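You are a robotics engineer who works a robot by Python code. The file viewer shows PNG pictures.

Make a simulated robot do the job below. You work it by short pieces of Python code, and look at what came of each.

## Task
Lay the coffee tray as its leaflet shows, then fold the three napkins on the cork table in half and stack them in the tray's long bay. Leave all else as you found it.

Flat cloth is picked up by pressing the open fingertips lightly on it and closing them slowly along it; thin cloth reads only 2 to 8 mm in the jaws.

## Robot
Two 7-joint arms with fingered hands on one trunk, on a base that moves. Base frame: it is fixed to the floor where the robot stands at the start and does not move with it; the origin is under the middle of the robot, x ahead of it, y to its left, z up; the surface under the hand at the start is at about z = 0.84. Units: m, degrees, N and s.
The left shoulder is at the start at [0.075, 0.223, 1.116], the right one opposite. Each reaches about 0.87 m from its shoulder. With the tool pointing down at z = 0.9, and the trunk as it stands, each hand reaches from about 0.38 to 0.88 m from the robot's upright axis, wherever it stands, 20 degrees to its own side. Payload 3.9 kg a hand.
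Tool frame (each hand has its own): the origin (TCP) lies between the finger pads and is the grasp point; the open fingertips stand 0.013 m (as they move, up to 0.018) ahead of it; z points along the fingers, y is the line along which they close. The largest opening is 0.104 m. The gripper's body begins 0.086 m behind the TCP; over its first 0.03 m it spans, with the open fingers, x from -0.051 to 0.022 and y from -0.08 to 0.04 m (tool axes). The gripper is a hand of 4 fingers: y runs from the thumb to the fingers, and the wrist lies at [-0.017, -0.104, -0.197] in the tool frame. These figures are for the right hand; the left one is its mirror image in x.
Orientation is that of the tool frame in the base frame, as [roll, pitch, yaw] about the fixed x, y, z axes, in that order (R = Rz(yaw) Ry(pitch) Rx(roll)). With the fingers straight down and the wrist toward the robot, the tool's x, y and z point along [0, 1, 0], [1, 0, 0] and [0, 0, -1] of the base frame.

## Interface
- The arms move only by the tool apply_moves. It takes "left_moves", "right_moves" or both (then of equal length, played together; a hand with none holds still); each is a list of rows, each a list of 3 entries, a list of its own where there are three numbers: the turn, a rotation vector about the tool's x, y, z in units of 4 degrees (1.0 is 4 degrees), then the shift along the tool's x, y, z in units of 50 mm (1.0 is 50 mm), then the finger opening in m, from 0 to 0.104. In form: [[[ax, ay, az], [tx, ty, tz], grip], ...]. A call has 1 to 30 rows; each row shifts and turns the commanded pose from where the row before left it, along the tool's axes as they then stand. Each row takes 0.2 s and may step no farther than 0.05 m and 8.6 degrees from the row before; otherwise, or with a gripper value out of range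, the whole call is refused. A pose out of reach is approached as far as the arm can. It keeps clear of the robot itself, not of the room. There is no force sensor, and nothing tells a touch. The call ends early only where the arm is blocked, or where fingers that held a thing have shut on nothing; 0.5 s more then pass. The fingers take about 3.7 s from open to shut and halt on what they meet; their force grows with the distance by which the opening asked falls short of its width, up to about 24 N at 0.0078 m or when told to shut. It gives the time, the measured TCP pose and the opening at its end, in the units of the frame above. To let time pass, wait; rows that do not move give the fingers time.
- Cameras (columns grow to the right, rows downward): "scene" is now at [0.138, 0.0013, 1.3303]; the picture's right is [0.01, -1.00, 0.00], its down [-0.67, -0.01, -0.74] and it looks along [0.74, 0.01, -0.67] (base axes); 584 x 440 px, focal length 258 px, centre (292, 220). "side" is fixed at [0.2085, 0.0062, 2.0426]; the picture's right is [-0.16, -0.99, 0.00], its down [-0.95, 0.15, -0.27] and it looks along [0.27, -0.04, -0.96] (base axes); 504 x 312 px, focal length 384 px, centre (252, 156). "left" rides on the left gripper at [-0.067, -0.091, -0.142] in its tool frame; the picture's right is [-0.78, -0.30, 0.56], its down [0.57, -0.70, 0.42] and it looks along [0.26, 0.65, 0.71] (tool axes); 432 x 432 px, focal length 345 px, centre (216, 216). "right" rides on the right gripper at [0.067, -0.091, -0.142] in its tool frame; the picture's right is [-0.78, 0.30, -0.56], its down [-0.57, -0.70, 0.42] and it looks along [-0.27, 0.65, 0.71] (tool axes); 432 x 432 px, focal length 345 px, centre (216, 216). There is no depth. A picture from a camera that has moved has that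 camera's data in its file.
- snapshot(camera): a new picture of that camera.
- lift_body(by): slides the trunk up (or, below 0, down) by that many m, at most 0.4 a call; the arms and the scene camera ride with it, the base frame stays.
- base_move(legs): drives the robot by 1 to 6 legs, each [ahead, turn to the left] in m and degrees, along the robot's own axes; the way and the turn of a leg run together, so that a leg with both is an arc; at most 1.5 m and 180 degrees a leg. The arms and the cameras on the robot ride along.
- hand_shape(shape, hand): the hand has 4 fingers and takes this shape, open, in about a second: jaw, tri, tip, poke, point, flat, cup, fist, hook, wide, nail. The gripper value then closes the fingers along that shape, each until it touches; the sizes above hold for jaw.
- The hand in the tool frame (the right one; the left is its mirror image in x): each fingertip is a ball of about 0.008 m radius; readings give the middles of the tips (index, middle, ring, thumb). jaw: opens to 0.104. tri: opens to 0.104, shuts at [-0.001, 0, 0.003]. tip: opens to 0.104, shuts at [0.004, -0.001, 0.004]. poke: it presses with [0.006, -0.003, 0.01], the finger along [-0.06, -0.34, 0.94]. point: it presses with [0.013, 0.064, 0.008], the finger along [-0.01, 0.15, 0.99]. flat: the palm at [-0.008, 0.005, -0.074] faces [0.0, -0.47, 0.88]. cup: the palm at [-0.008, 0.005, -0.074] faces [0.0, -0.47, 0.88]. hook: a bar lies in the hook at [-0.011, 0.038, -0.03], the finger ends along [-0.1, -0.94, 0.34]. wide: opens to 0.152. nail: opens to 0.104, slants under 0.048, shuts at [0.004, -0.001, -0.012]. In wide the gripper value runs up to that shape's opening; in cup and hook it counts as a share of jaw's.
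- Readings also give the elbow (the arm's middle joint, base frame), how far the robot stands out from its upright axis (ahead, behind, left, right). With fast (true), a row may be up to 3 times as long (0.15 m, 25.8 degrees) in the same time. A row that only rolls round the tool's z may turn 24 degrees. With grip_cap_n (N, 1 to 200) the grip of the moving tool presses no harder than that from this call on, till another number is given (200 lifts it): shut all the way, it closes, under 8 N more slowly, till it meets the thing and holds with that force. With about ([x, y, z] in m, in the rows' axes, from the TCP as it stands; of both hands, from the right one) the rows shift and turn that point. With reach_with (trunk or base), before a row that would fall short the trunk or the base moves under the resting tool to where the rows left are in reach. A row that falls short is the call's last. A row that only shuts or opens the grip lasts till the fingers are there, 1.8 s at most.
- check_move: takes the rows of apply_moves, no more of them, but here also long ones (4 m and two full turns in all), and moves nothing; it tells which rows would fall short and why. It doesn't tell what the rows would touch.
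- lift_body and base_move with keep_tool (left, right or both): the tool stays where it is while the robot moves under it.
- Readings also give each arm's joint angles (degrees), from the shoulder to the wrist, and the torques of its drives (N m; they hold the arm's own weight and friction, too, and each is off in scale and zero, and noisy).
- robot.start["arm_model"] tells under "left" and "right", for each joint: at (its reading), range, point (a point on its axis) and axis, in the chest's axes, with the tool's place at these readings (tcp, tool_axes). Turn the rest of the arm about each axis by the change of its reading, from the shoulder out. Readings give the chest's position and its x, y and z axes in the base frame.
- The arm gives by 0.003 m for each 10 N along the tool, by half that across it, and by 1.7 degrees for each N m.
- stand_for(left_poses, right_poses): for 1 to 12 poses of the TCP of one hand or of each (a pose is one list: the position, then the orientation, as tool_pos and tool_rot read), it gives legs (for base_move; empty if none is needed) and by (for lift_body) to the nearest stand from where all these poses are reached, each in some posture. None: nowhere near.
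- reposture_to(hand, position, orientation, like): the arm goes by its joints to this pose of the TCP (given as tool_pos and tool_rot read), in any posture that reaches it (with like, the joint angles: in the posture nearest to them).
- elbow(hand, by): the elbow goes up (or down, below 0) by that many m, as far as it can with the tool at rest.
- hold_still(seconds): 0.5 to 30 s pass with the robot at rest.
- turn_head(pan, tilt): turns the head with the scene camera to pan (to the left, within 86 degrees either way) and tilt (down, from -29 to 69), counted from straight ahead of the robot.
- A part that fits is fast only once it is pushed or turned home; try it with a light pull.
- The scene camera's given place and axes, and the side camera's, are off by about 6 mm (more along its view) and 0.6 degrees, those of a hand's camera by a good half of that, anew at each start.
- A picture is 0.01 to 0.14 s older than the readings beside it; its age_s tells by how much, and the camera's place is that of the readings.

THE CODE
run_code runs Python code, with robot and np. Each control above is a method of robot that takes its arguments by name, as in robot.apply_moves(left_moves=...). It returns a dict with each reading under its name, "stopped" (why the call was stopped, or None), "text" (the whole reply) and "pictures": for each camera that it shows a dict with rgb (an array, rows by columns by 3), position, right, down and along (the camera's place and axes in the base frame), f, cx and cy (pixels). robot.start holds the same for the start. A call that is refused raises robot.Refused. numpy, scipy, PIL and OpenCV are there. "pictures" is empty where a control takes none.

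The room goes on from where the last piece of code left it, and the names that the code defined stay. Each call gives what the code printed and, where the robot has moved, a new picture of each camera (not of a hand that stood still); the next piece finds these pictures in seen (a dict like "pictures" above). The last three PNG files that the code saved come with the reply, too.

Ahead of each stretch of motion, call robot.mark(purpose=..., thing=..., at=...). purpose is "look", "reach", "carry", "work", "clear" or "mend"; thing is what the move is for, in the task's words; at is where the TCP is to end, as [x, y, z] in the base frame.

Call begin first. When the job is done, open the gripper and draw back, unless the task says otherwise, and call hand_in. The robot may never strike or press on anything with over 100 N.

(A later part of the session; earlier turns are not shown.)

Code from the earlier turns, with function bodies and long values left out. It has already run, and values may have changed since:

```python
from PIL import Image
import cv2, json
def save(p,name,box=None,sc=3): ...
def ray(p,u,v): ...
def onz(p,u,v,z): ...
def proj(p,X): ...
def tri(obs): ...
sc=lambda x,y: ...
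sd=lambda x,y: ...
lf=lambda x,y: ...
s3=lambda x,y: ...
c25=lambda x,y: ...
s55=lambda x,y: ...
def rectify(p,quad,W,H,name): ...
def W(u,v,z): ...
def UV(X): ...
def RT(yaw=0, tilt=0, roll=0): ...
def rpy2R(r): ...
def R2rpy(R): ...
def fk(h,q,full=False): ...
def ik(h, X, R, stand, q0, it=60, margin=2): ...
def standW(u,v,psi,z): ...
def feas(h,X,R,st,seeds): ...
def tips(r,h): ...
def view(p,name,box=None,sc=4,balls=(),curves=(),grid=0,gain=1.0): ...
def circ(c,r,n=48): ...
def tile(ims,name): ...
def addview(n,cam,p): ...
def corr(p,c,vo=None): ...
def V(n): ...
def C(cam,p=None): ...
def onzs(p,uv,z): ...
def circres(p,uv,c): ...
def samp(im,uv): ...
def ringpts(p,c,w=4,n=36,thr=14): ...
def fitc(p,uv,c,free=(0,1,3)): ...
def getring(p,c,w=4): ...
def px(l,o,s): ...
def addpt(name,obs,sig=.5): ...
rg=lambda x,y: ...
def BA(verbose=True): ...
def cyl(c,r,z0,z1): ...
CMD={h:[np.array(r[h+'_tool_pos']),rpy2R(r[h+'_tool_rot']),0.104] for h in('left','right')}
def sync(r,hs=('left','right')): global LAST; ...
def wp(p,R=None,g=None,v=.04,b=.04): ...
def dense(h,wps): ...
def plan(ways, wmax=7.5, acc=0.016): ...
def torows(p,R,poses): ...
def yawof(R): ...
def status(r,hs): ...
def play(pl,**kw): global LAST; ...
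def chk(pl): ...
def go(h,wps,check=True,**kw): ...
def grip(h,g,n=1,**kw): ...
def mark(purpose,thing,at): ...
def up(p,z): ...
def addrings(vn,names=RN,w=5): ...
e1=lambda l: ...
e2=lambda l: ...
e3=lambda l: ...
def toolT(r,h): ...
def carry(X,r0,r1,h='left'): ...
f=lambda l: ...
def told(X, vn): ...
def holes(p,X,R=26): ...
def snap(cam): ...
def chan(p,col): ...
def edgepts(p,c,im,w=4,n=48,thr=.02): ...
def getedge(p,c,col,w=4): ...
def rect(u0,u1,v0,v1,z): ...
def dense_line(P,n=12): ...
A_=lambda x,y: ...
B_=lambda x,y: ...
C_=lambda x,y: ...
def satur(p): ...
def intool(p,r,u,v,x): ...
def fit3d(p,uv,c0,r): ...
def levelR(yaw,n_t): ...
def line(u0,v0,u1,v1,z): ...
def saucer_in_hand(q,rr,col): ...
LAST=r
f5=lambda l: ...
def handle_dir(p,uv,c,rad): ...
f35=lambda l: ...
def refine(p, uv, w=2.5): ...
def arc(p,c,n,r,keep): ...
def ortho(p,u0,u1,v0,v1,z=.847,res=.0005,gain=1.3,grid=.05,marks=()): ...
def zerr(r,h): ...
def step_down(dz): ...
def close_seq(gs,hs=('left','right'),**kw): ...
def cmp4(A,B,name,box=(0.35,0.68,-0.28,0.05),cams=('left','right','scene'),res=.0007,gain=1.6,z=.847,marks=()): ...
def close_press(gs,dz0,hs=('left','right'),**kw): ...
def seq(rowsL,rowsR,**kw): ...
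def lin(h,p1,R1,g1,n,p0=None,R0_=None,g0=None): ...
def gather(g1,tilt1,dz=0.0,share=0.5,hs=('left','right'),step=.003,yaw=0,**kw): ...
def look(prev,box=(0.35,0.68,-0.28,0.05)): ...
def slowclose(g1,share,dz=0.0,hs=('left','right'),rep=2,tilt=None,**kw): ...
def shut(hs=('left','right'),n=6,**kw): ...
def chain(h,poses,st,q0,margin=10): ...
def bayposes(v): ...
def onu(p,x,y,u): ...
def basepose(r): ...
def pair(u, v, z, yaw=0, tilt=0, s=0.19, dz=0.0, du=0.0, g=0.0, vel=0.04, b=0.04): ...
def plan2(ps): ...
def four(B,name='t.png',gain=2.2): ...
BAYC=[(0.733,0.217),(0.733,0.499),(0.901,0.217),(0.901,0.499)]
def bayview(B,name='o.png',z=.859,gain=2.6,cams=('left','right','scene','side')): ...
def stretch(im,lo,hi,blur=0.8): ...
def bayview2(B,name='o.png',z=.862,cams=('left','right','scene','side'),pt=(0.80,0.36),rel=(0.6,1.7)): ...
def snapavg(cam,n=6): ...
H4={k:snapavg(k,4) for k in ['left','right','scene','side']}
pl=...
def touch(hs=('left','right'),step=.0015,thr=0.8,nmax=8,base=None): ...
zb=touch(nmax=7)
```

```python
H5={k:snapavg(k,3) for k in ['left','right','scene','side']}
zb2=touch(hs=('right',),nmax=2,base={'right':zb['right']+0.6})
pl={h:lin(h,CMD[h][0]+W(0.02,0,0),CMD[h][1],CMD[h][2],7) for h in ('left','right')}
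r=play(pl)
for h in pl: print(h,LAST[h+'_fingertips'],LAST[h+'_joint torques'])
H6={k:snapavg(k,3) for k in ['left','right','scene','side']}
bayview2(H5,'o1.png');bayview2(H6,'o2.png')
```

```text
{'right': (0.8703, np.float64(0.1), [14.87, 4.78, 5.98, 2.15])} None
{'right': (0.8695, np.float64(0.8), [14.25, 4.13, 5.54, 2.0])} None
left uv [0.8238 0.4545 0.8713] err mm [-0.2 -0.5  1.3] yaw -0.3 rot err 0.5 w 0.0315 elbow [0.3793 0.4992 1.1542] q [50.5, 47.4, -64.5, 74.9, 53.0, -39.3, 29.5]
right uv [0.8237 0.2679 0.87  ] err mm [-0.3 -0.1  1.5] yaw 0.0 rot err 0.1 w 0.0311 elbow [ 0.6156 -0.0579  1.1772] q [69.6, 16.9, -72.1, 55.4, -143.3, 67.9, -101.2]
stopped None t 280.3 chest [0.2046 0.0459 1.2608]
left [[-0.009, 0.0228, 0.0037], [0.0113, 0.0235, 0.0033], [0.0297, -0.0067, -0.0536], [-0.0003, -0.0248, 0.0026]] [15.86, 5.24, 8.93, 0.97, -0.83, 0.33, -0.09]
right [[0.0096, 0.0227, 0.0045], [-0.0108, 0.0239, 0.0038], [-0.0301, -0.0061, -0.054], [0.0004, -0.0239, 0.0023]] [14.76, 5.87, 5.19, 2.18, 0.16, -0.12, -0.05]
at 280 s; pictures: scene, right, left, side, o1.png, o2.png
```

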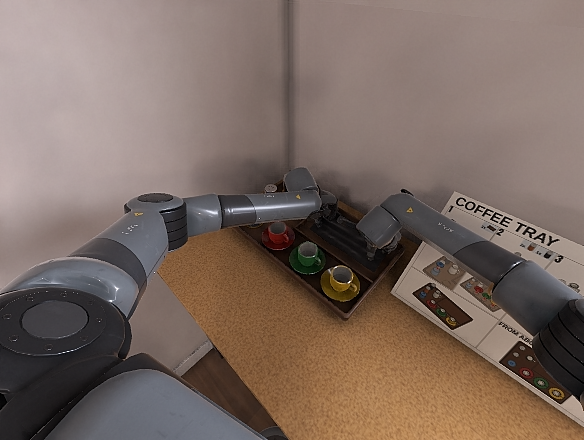

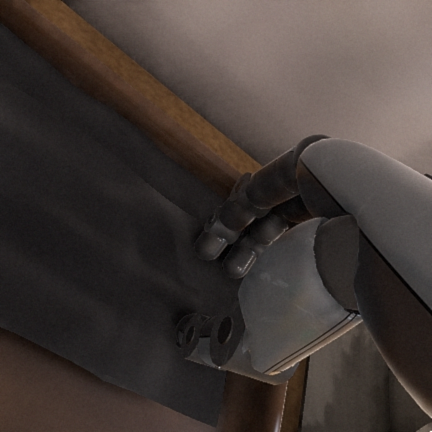

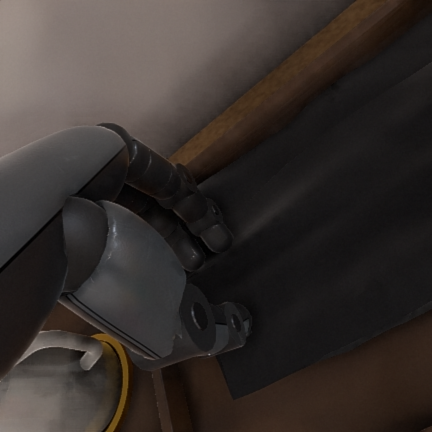

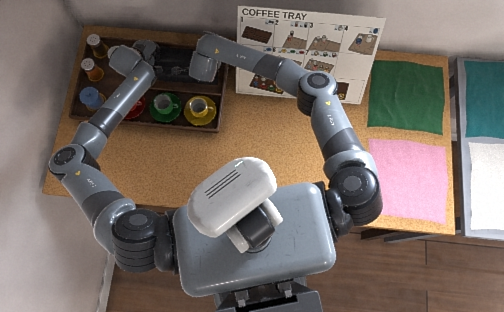

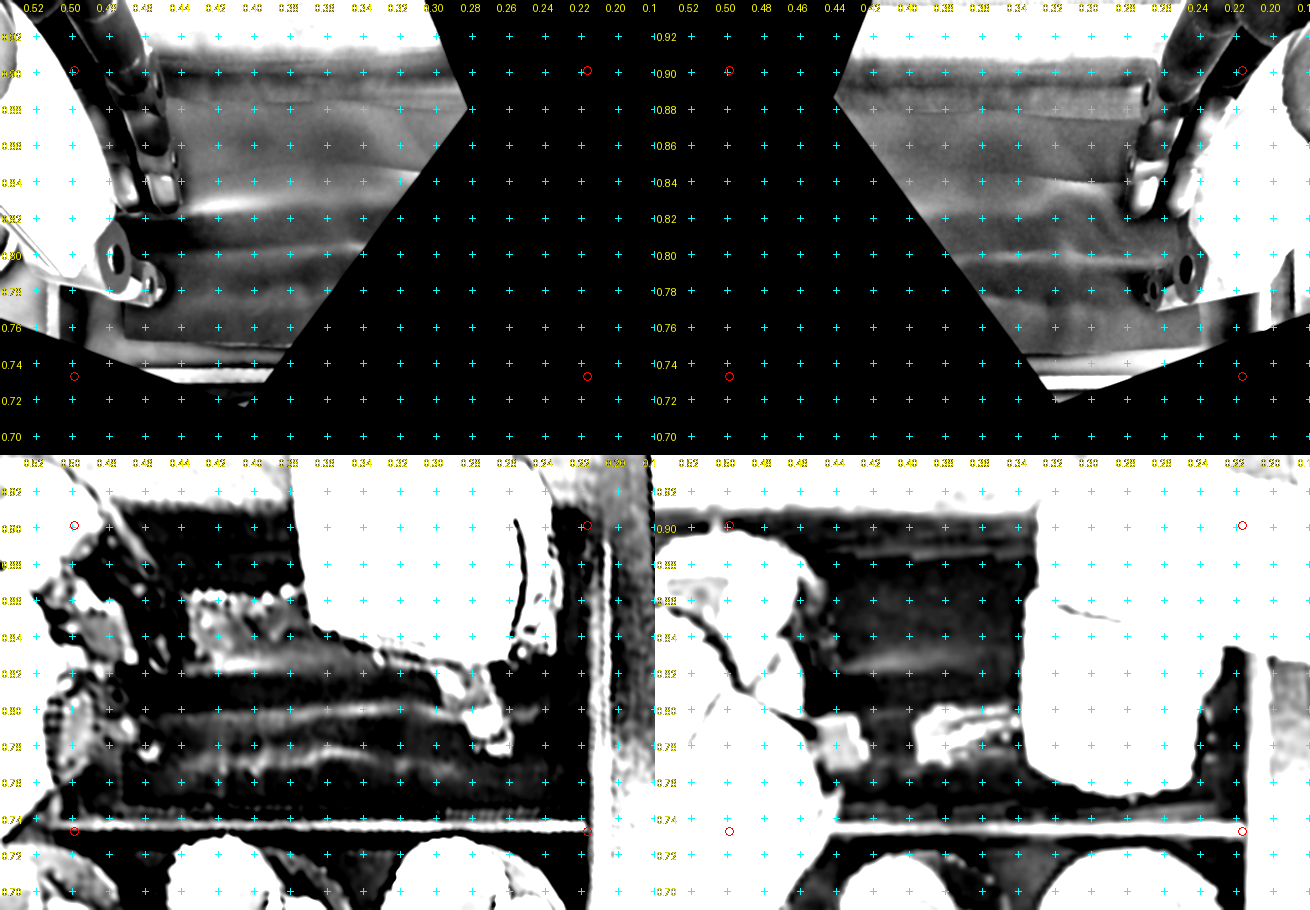

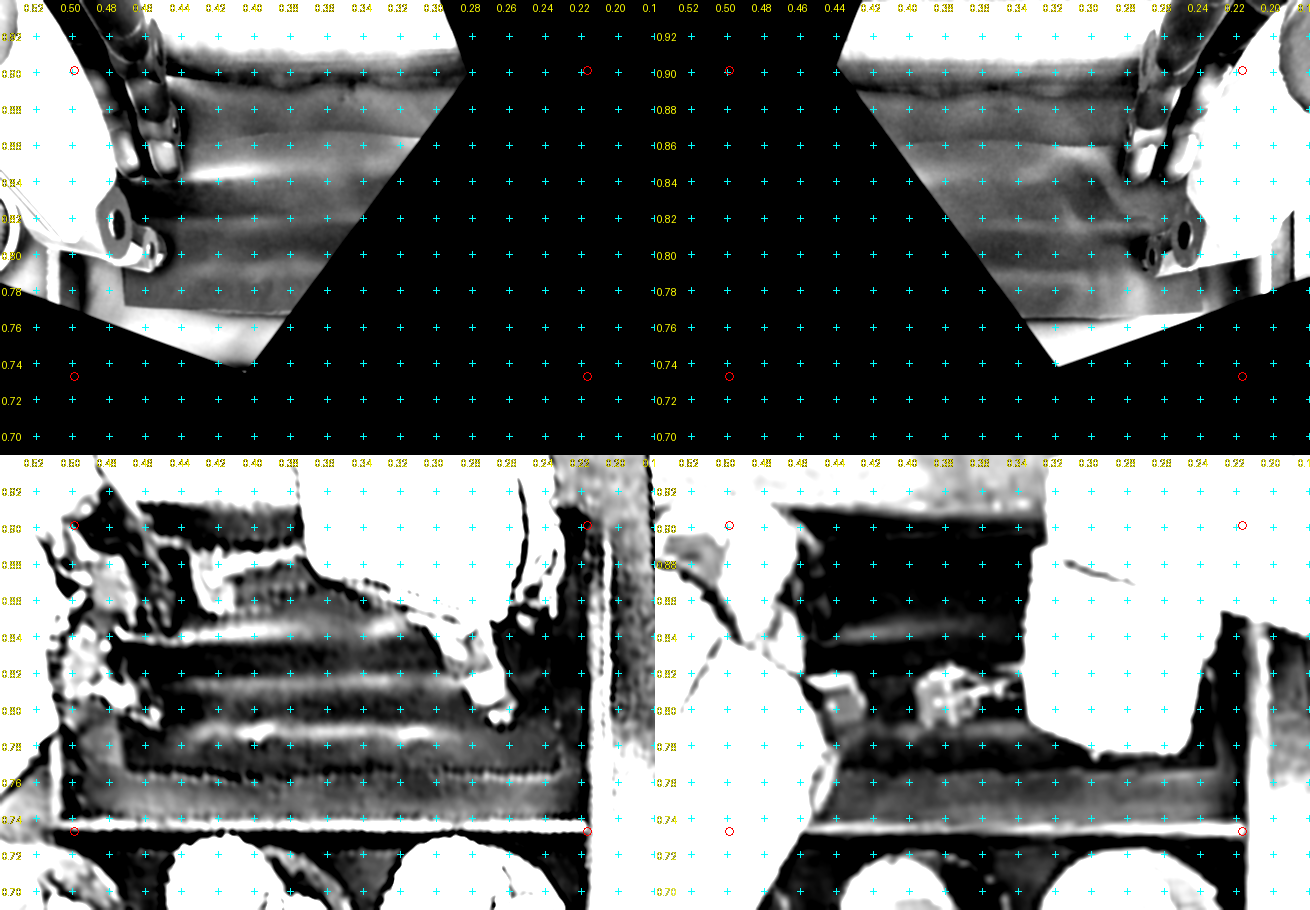

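```python
pl={}
for h in ('left','right'):
    p0=CMD[h][0]
    a=lin(h,p0+W(0.003,0,0.005),CMD[h][1],0.024,2)
    b=lin(h,p0+W(0.016,0,0.005),CMD[h][1],0.013,3,a[-1][0],a[-1][1],0.018)
    pl[h]=a+b
r=play(pl)
H7={k:snapavg(k,3) for k in ['left','right','scene','side']}
bayview2(H7,'o1.png')
```

```text
left uv [0.8409 0.4545 0.875 ] err mm [ 0.9 -0.5 -0. ] yaw -0.3 rot err 0.4 w 0.0115 elbow [0.3944 0.489  1.1549] q [52.9, 44.5, -64.6, 70.1, 55.5, -39.6, 26.7]
right uv [0.8403 0.2677 0.8736] err mm [ 0.3 -0.3  0.1] yaw -0.1 rot err 0.1 w 0.0151 elbow [ 0.6153 -0.0525  1.1799] q [70.3, 16.0, -71.2, 51.4, -142.3, 66.1, -103.9]
stopped None t 281.7 chest [0.2053 0.0462 1.2608]
at 282 s; pictures: scene, right, left, side, o1.png
```

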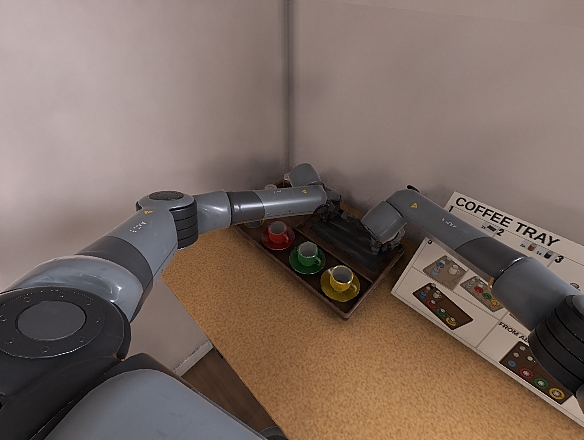

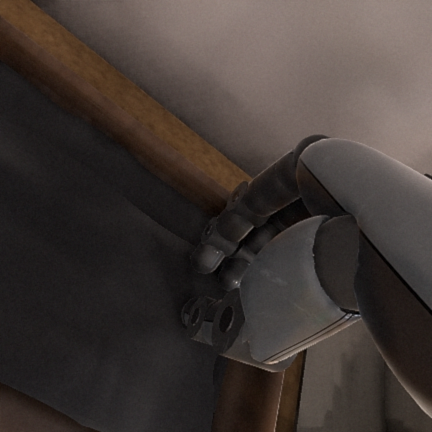

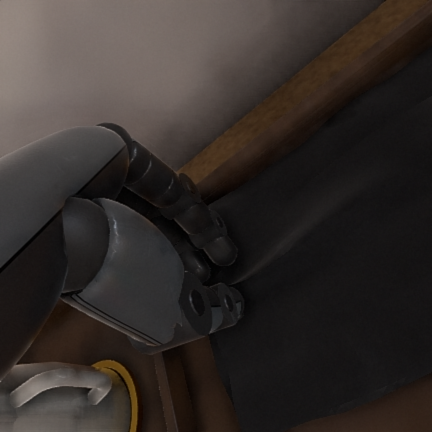

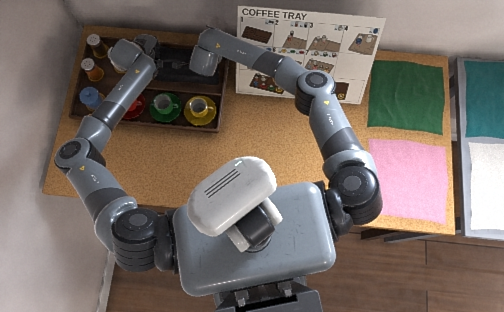

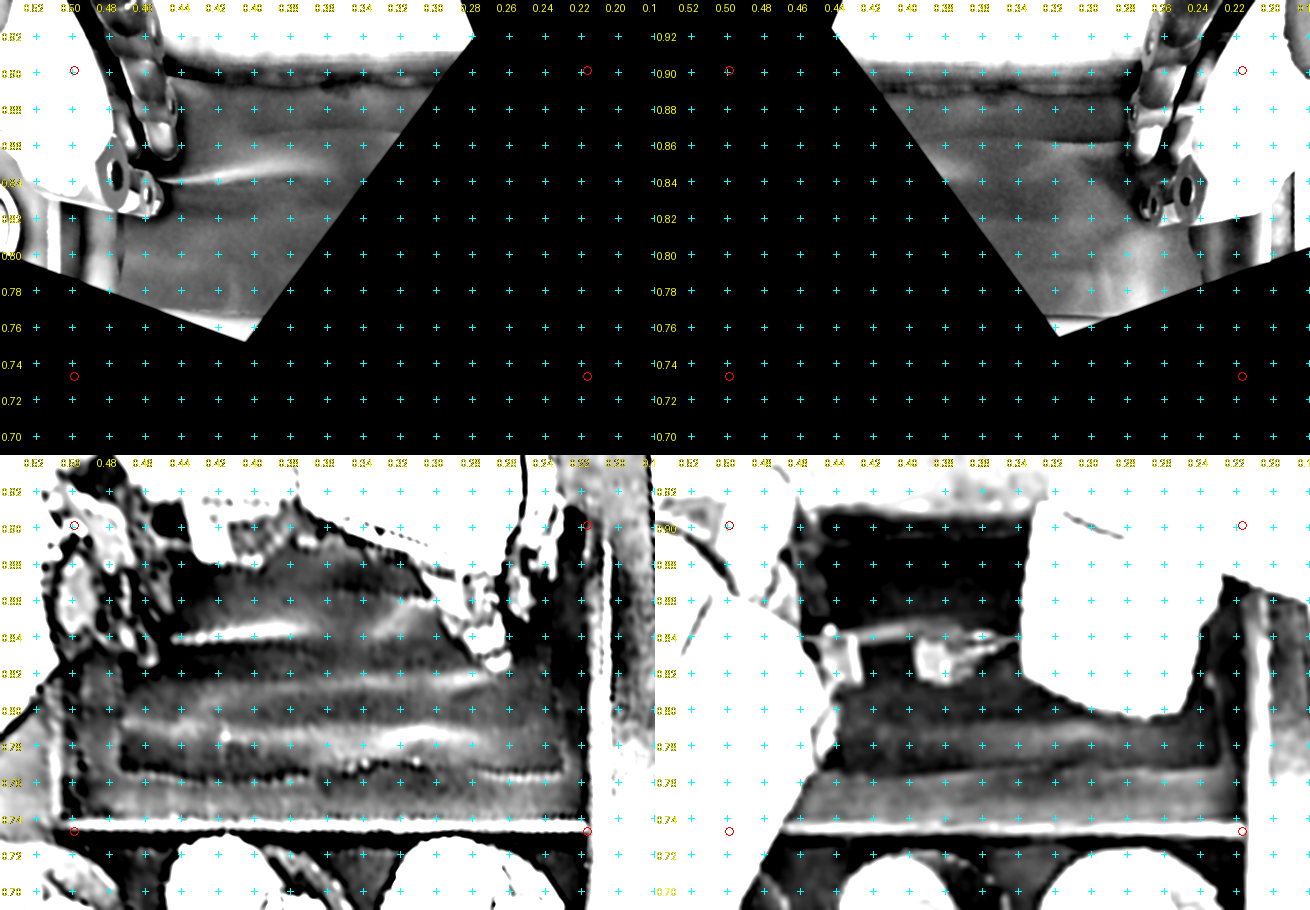

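```python
pl={}
for h,z in (('left',0.8704),('right',0.8690)):
    p0=up(CMD[h][0],z)
    a=lin(h,p0,CMD[h][1],CMD[h][2],2)
    b=lin(h,p0+W(0.015,0,0),CMD[h][1],CMD[h][2],6,p0)
    pl[h]=a+b
r=play(pl)
for h in pl: print(h,LAST[h+'_fingertips'],LAST[h+'_joint torques'])
H8={k:snapavg(k,3) for k in ['left','right','scene','side']}
bayview2(H8,'o1.png');bayview(H8,'o2.png',z=.862,cams=('left','right'))
```

```text
left uv [0.8549 0.4539 0.8717] err mm [-0.1 -1.1  1.3] yaw -0.3 rot err 0.5 w 0.0126 elbow [0.4096 0.4753 1.1539] q [54.7, 40.9, -64.9, 64.1, 57.7, -38.8, 23.6]
right uv [0.854  0.2676 0.8707] err mm [-1.  -0.4  1.7] yaw -0.0 rot err 0.1 w 0.0118 elbow [ 0.6116 -0.0431  1.1792] q [70.7, 14.2, -70.6, 46.1, -141.8, 63.5, -106.5]
stopped None t 283.8 chest [0.2043 0.046  1.2608]
left [[-0.0081, 0.0143, 0.0041], [0.0108, 0.0145, 0.0036], [0.0302, -0.0074, -0.0544], [0.0005, -0.0152, 0.0033]] [17.02, 4.5, 8.1, 0.91, -0.86, 0.34, 0.02]
right [[0.0081, 0.0148, 0.0037], [-0.0106, 0.0138, 0.0036], [-0.0301, -0.0061, -0.054], [-0.0007, -0.0152, 0.003]] [14.58, 5.74, 4.26, 1.69, 0.18, -0.21, -0.07]
at 284 s; pictures: scene, right, left, side, o1.png, o2.png
```

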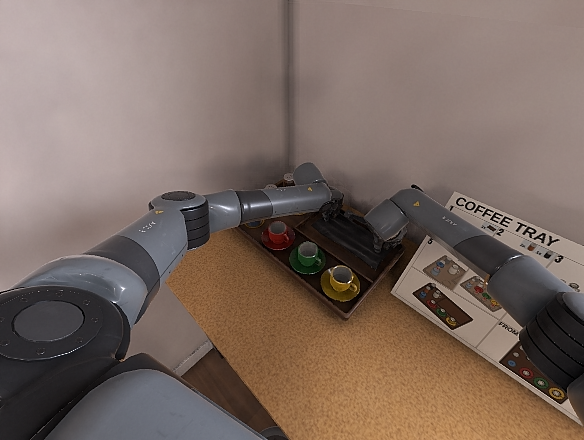

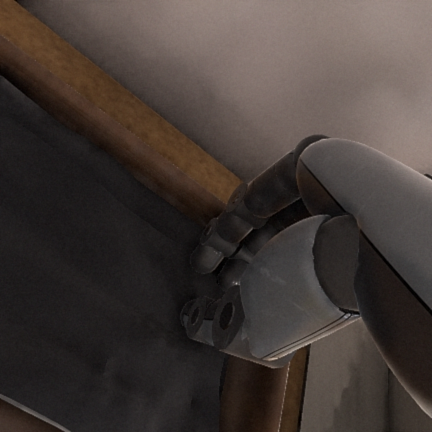

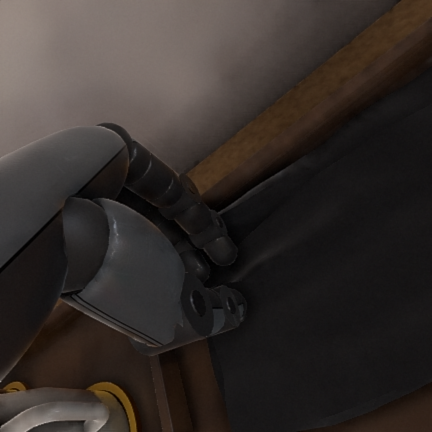

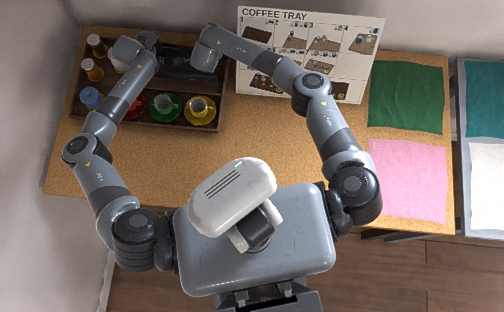

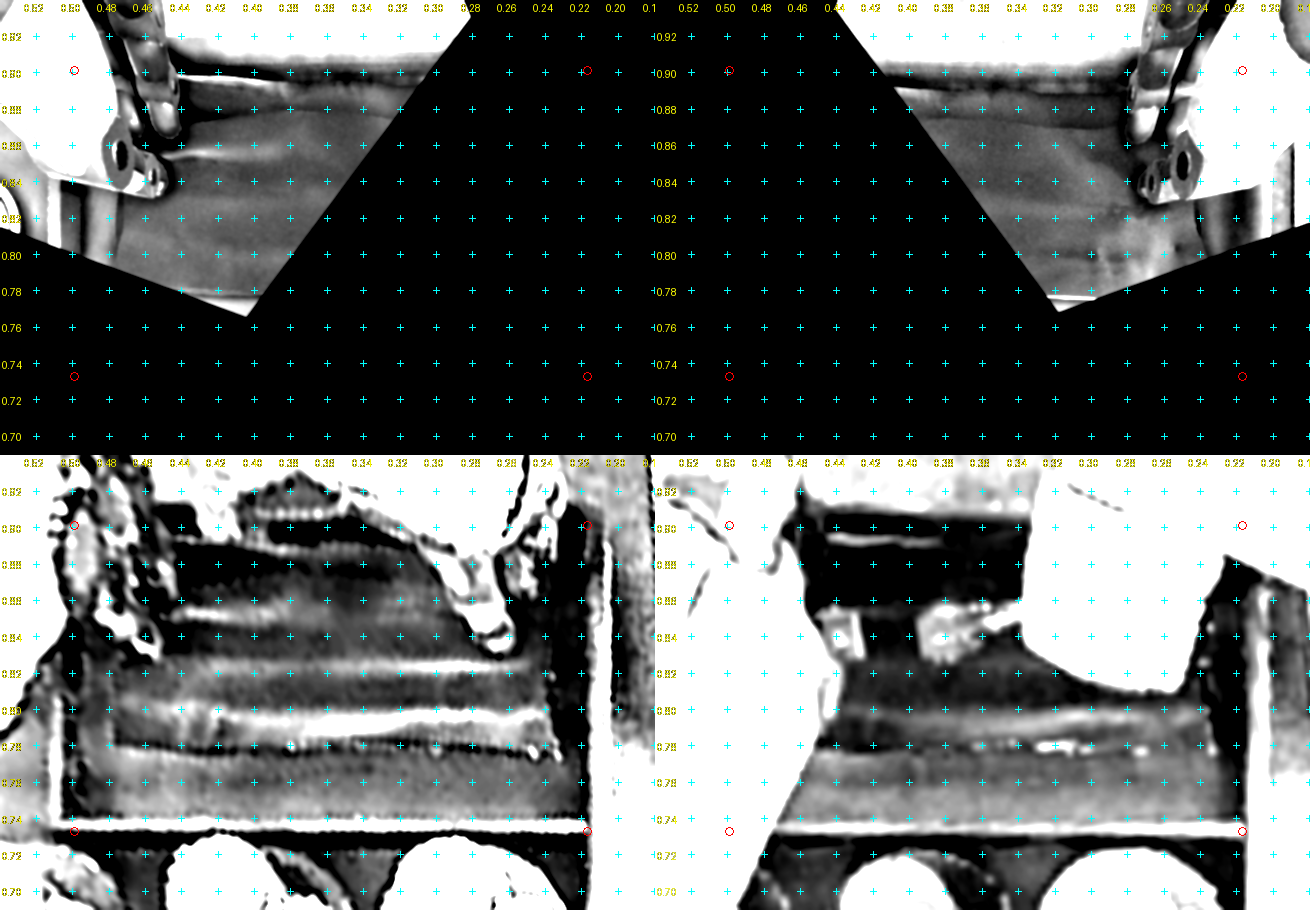

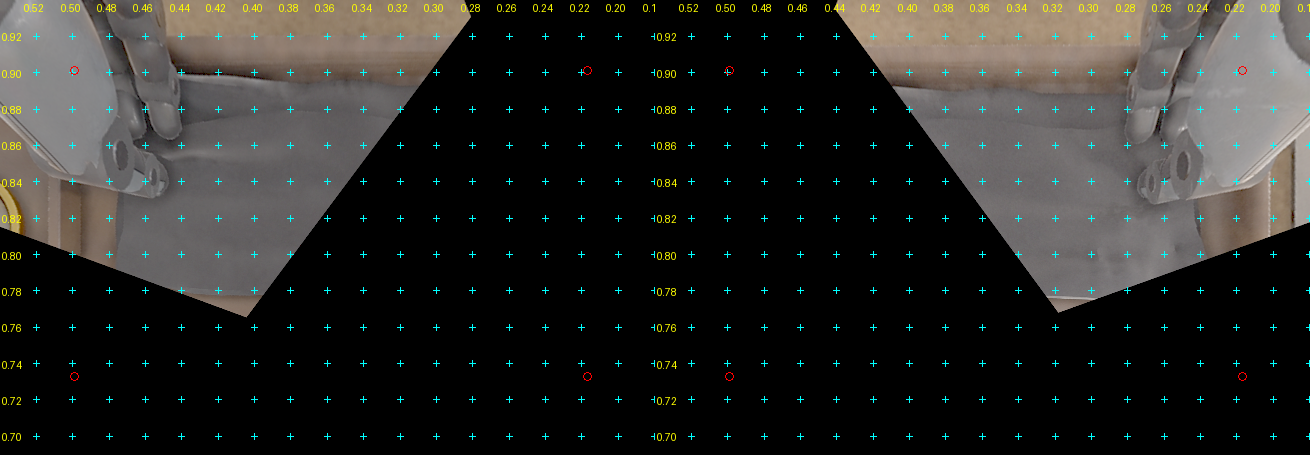

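```python
def zoom3(B,name='t.png'):
    a=view(B['scene'],None,(305,205,405,280),7,gain=2.6,grid=10)
    b=view(B['side'],None,(135,35,235,110),7,gain=2.6,grid=10)
    c=view(B['left'],None,(160,60,432,432),700/272,gain=3.0)
    d=view(B['right'],None,(0,60,272,432),700/272,gain=3.0)
    im=Image.new('RGB',(1400,525+c.height));im.paste(a,(0,0));im.paste(b,(700,0));im.paste(c,(0,525));im.paste(d,(700,525));im.save(name)
zoom3(H8)
```

```text
at 284 s; pictures: t.png
```

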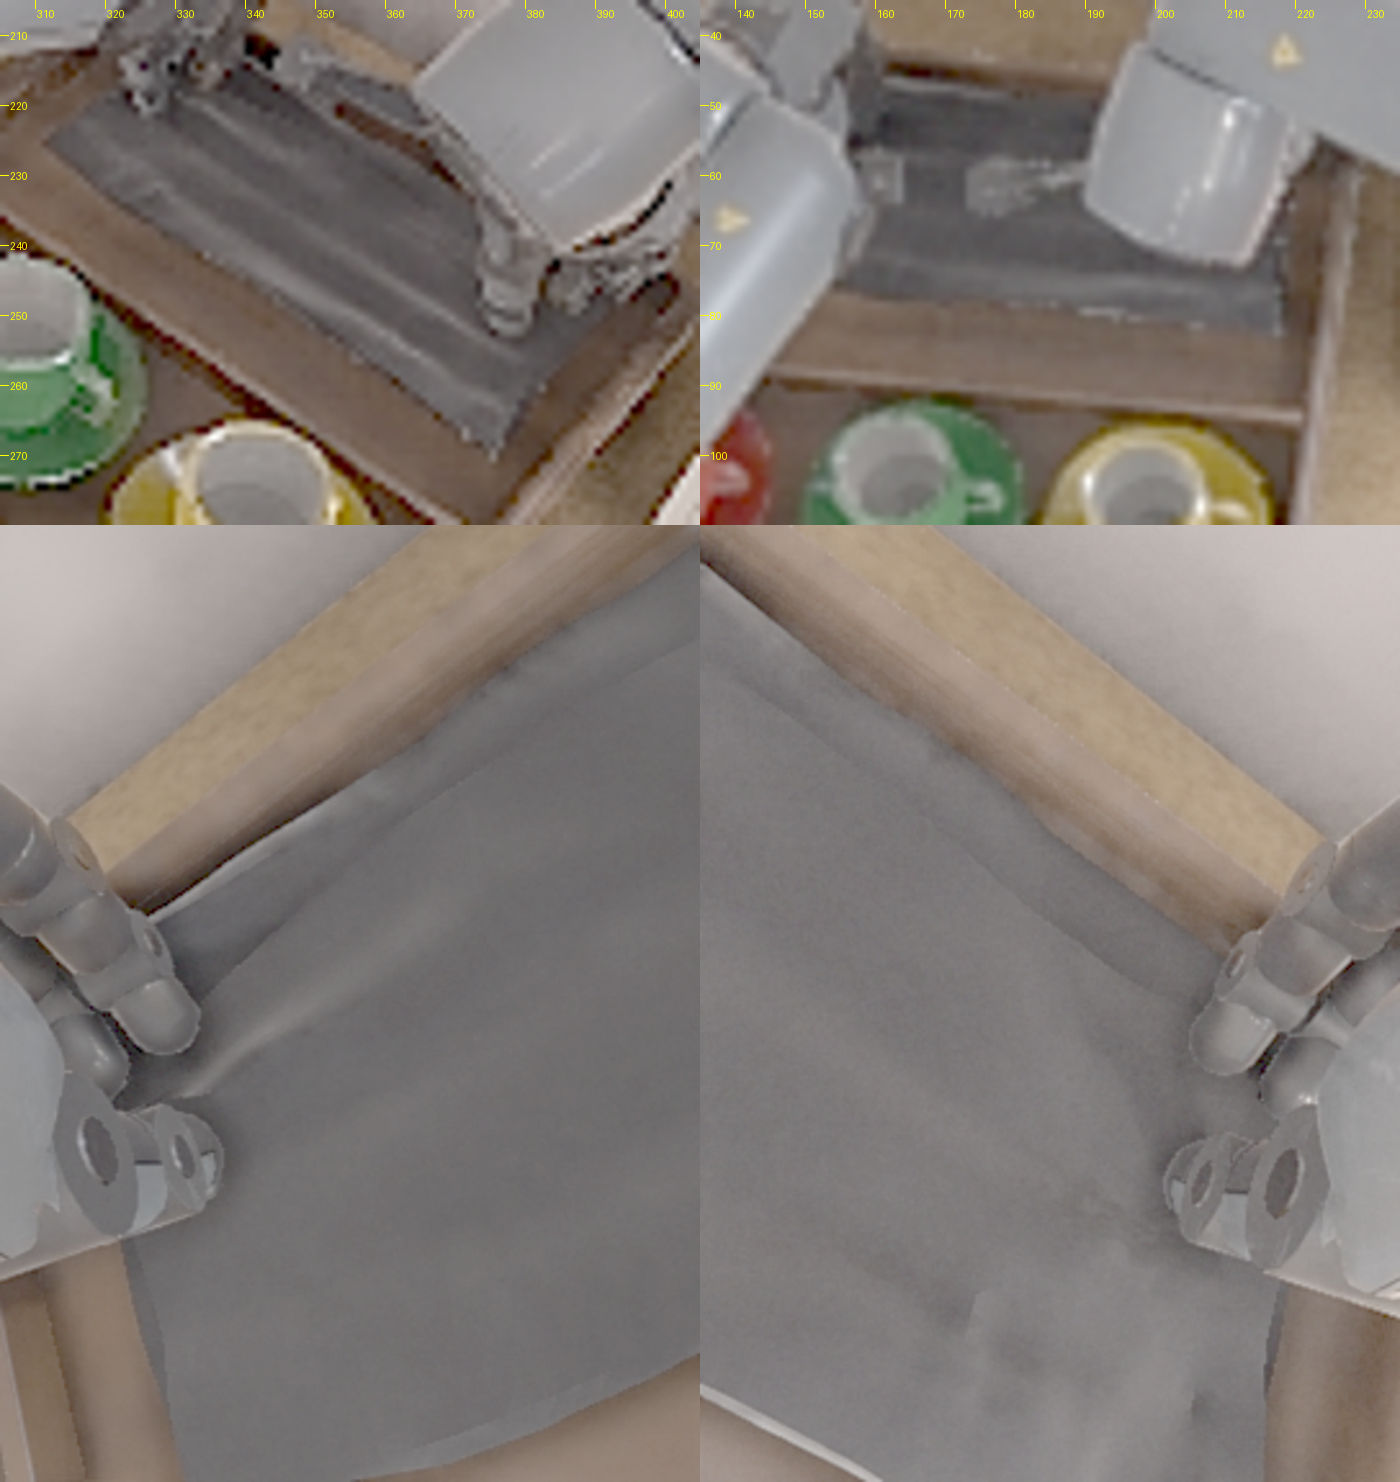

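```python
pl={h:lin(h,CMD[h][0]+W(0.013,0,0.0003),CMD[h][1],CMD[h][2],5) for h in ('left','right')}
r=play(pl)
for h in pl: print(h,LAST[h+'_fingertips'],LAST[h+'_joint torques'])
H9={k:snapavg(k,3) for k in ['left','right','scene','side']}
bayview2(H9,'o1.png');zoom3(H9)
```

```text
left uv [0.8656 0.4545 0.8717] err mm [-2.4 -0.5  1. ] yaw -0.2 rot err 0.4 w 0.0128 elbow [0.4212 0.463  1.155 ] q [56.5, 38.0, -65.0, 59.0, 59.8, -38.4, 20.8]
right uv [0.8645 0.2684 0.8708] err mm [-3.5  0.4  1.5] yaw -0.1 rot err 0.1 w 0.0132 elbow [ 0.6084 -0.0348  1.1801] q [71.3, 12.5, -69.9, 41.4, -141.2, 61.6, -108.9]
stopped None t 285.3 chest [0.2027 0.046  1.2609]
left [[-0.0083, 0.0165, 0.0042], [0.0114, 0.0106, 0.0027], [0.0302, -0.0074, -0.0544], [0.0005, -0.0163, 0.0032]] [18.82, 4.97, 8.42, 1.01, -1.21, 1.12, 0.08]
right [[0.0081, 0.0148, 0.0037], [-0.0107, 0.0098, 0.0015], [-0.0301, -0.0061, -0.054], [0.0, -0.0145, 0.0027]] [16.28, 8.98, 4.51, -0.08, -0.45, -0.48, -0.01]
at 285 s; pictures: scene, right, left, side, o1.png, t.png
```

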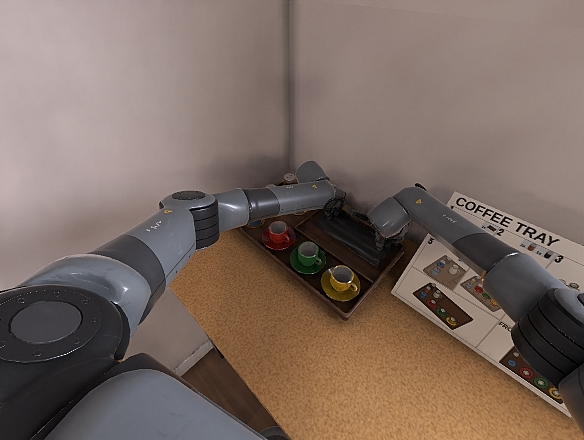

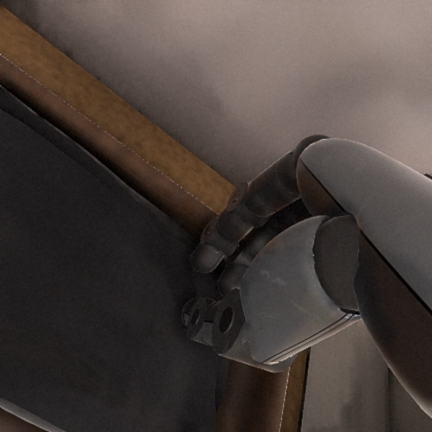

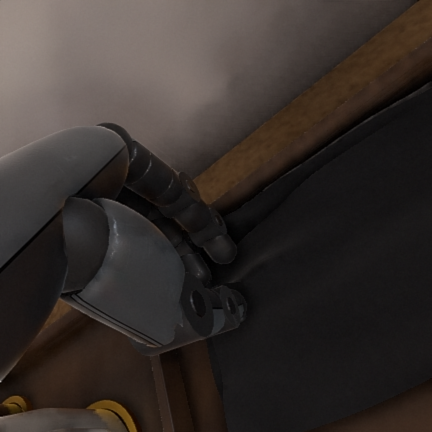

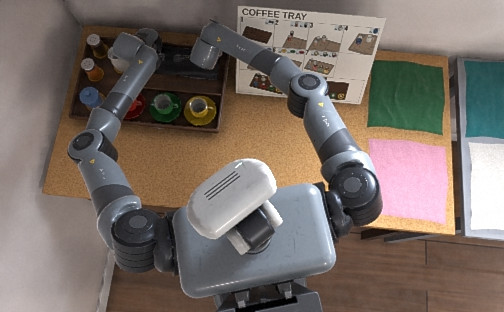

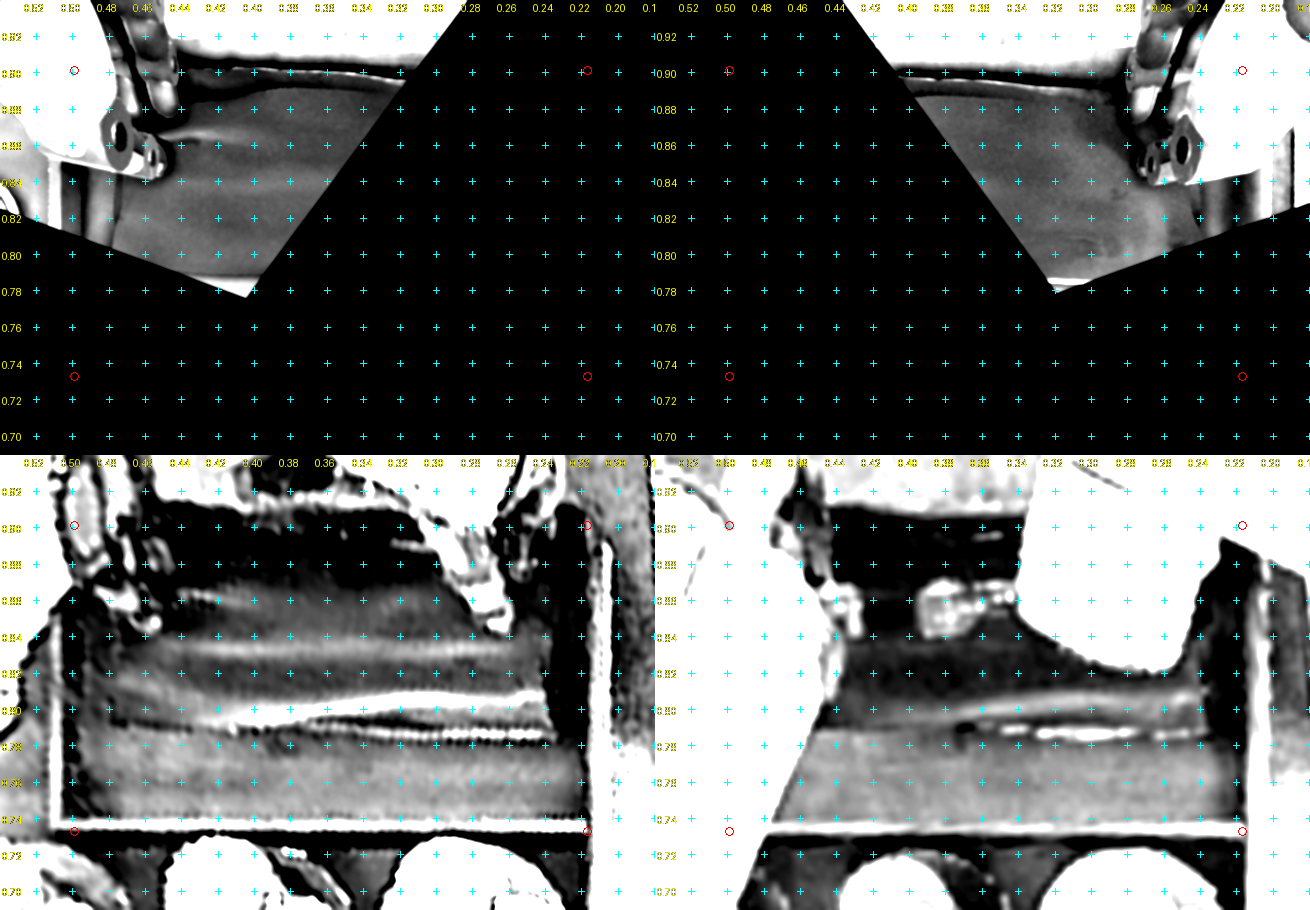

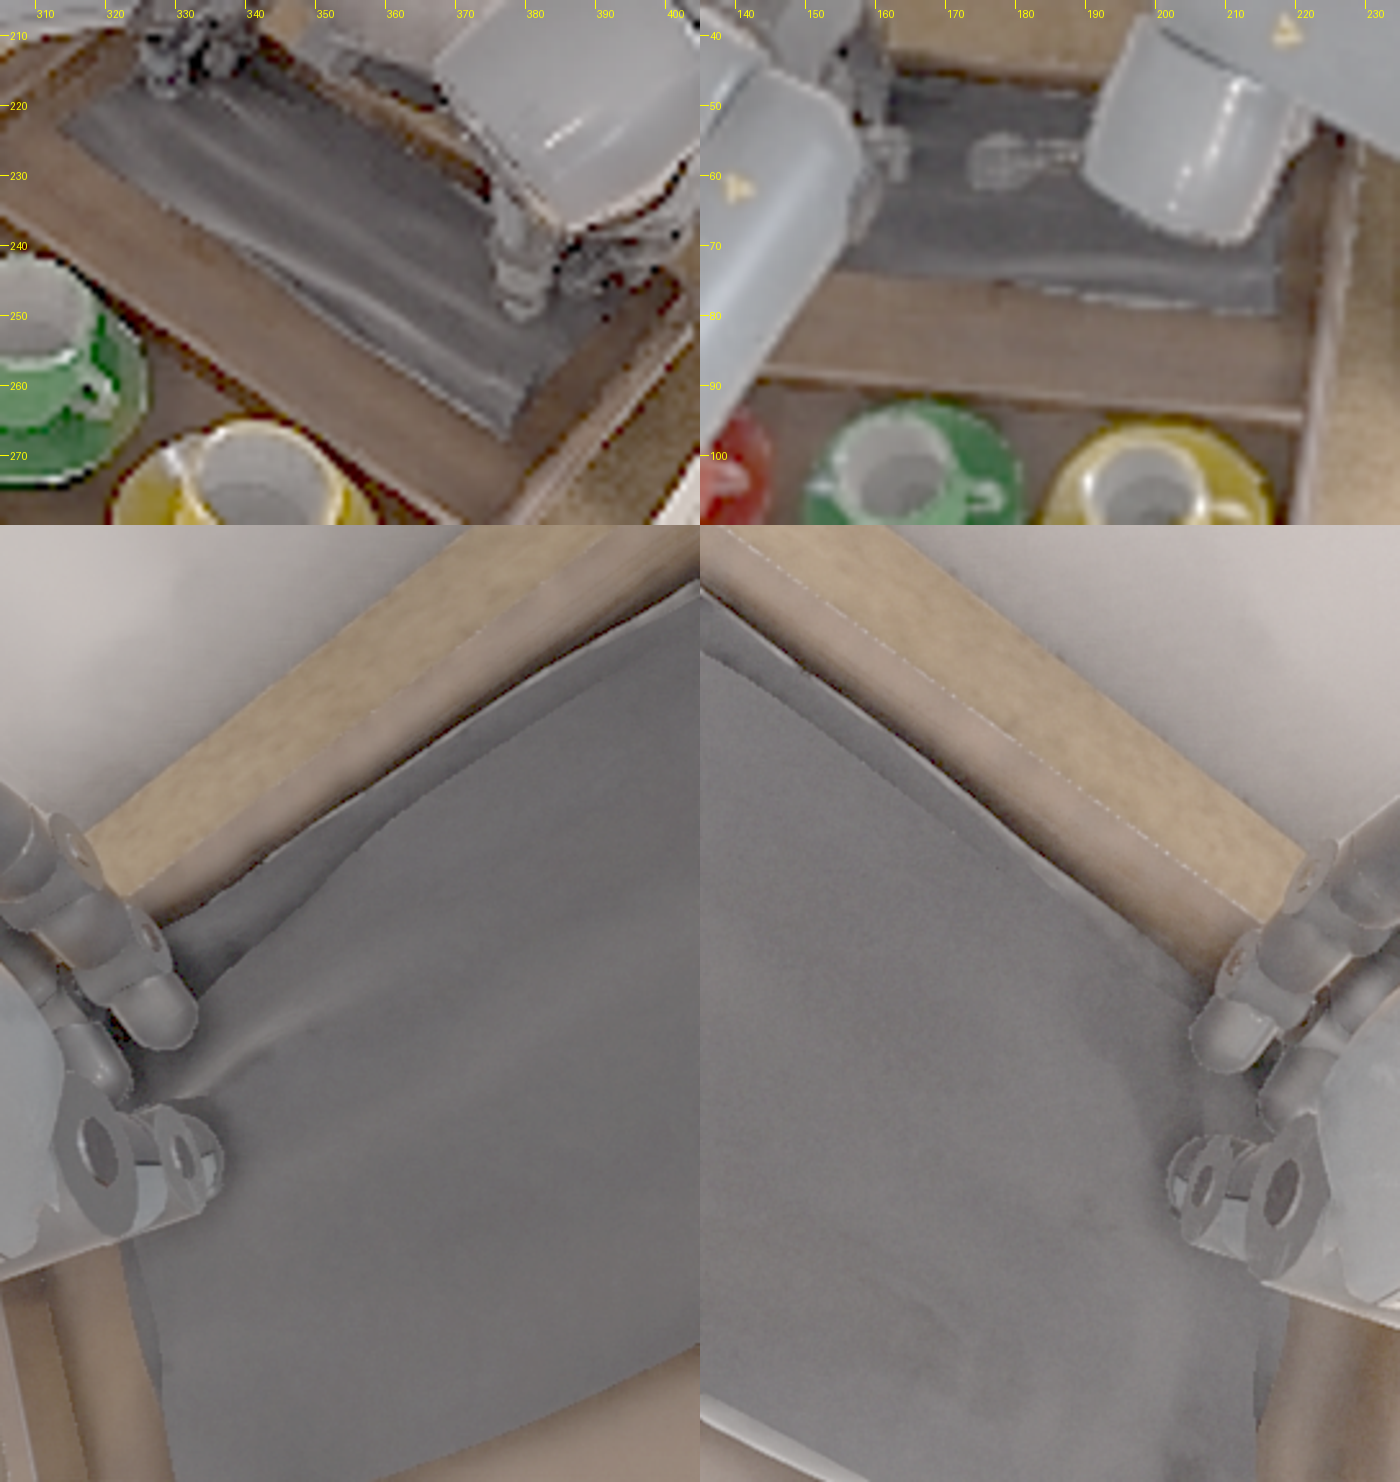

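```python
mark('clear','black napkin',W(0.835,0.455,0.93))
pl=plan({h:[wp(CMD[h][0]+W(-0.004,0,0.012),CMD[h][1],CMD[h][2],v=.008,b=.004),wp(up(CMD[h][0]+W(-0.035,0,0),0.93),RT(0),0.04,v=.025)] for h in ('left','right')})
r=play(pl)
H10={k:snapavg(k,3) for k in ['left','right','scene','side']}
bayview2(H10,'o1.png');zoom3(H10)
```

```text
left uv [0.8328 0.4548 0.9309] err mm [-0.2 -0.2  0.9] yaw -0.2 rot err 0.3 w 0.0378 elbow [0.3817 0.5102 1.1811] q [54.9, 51.1, -63.1, 79.7, 57.2, -45.0, 29.2]
right uv [0.8327 0.2678 0.9304] err mm [-0.3 -0.2  0.4] yaw -0.1 rot err 0.1 w 0.0365 elbow [ 0.627  -0.0692  1.202 ] q [73.2, 20.9, -68.9, 60.6, -140.0, 73.2, -103.9]
stopped None t 286.9 chest [0.205  0.0461 1.2611]
at 287 s; pictures: scene, right, left, side, o1.png, t.png
```

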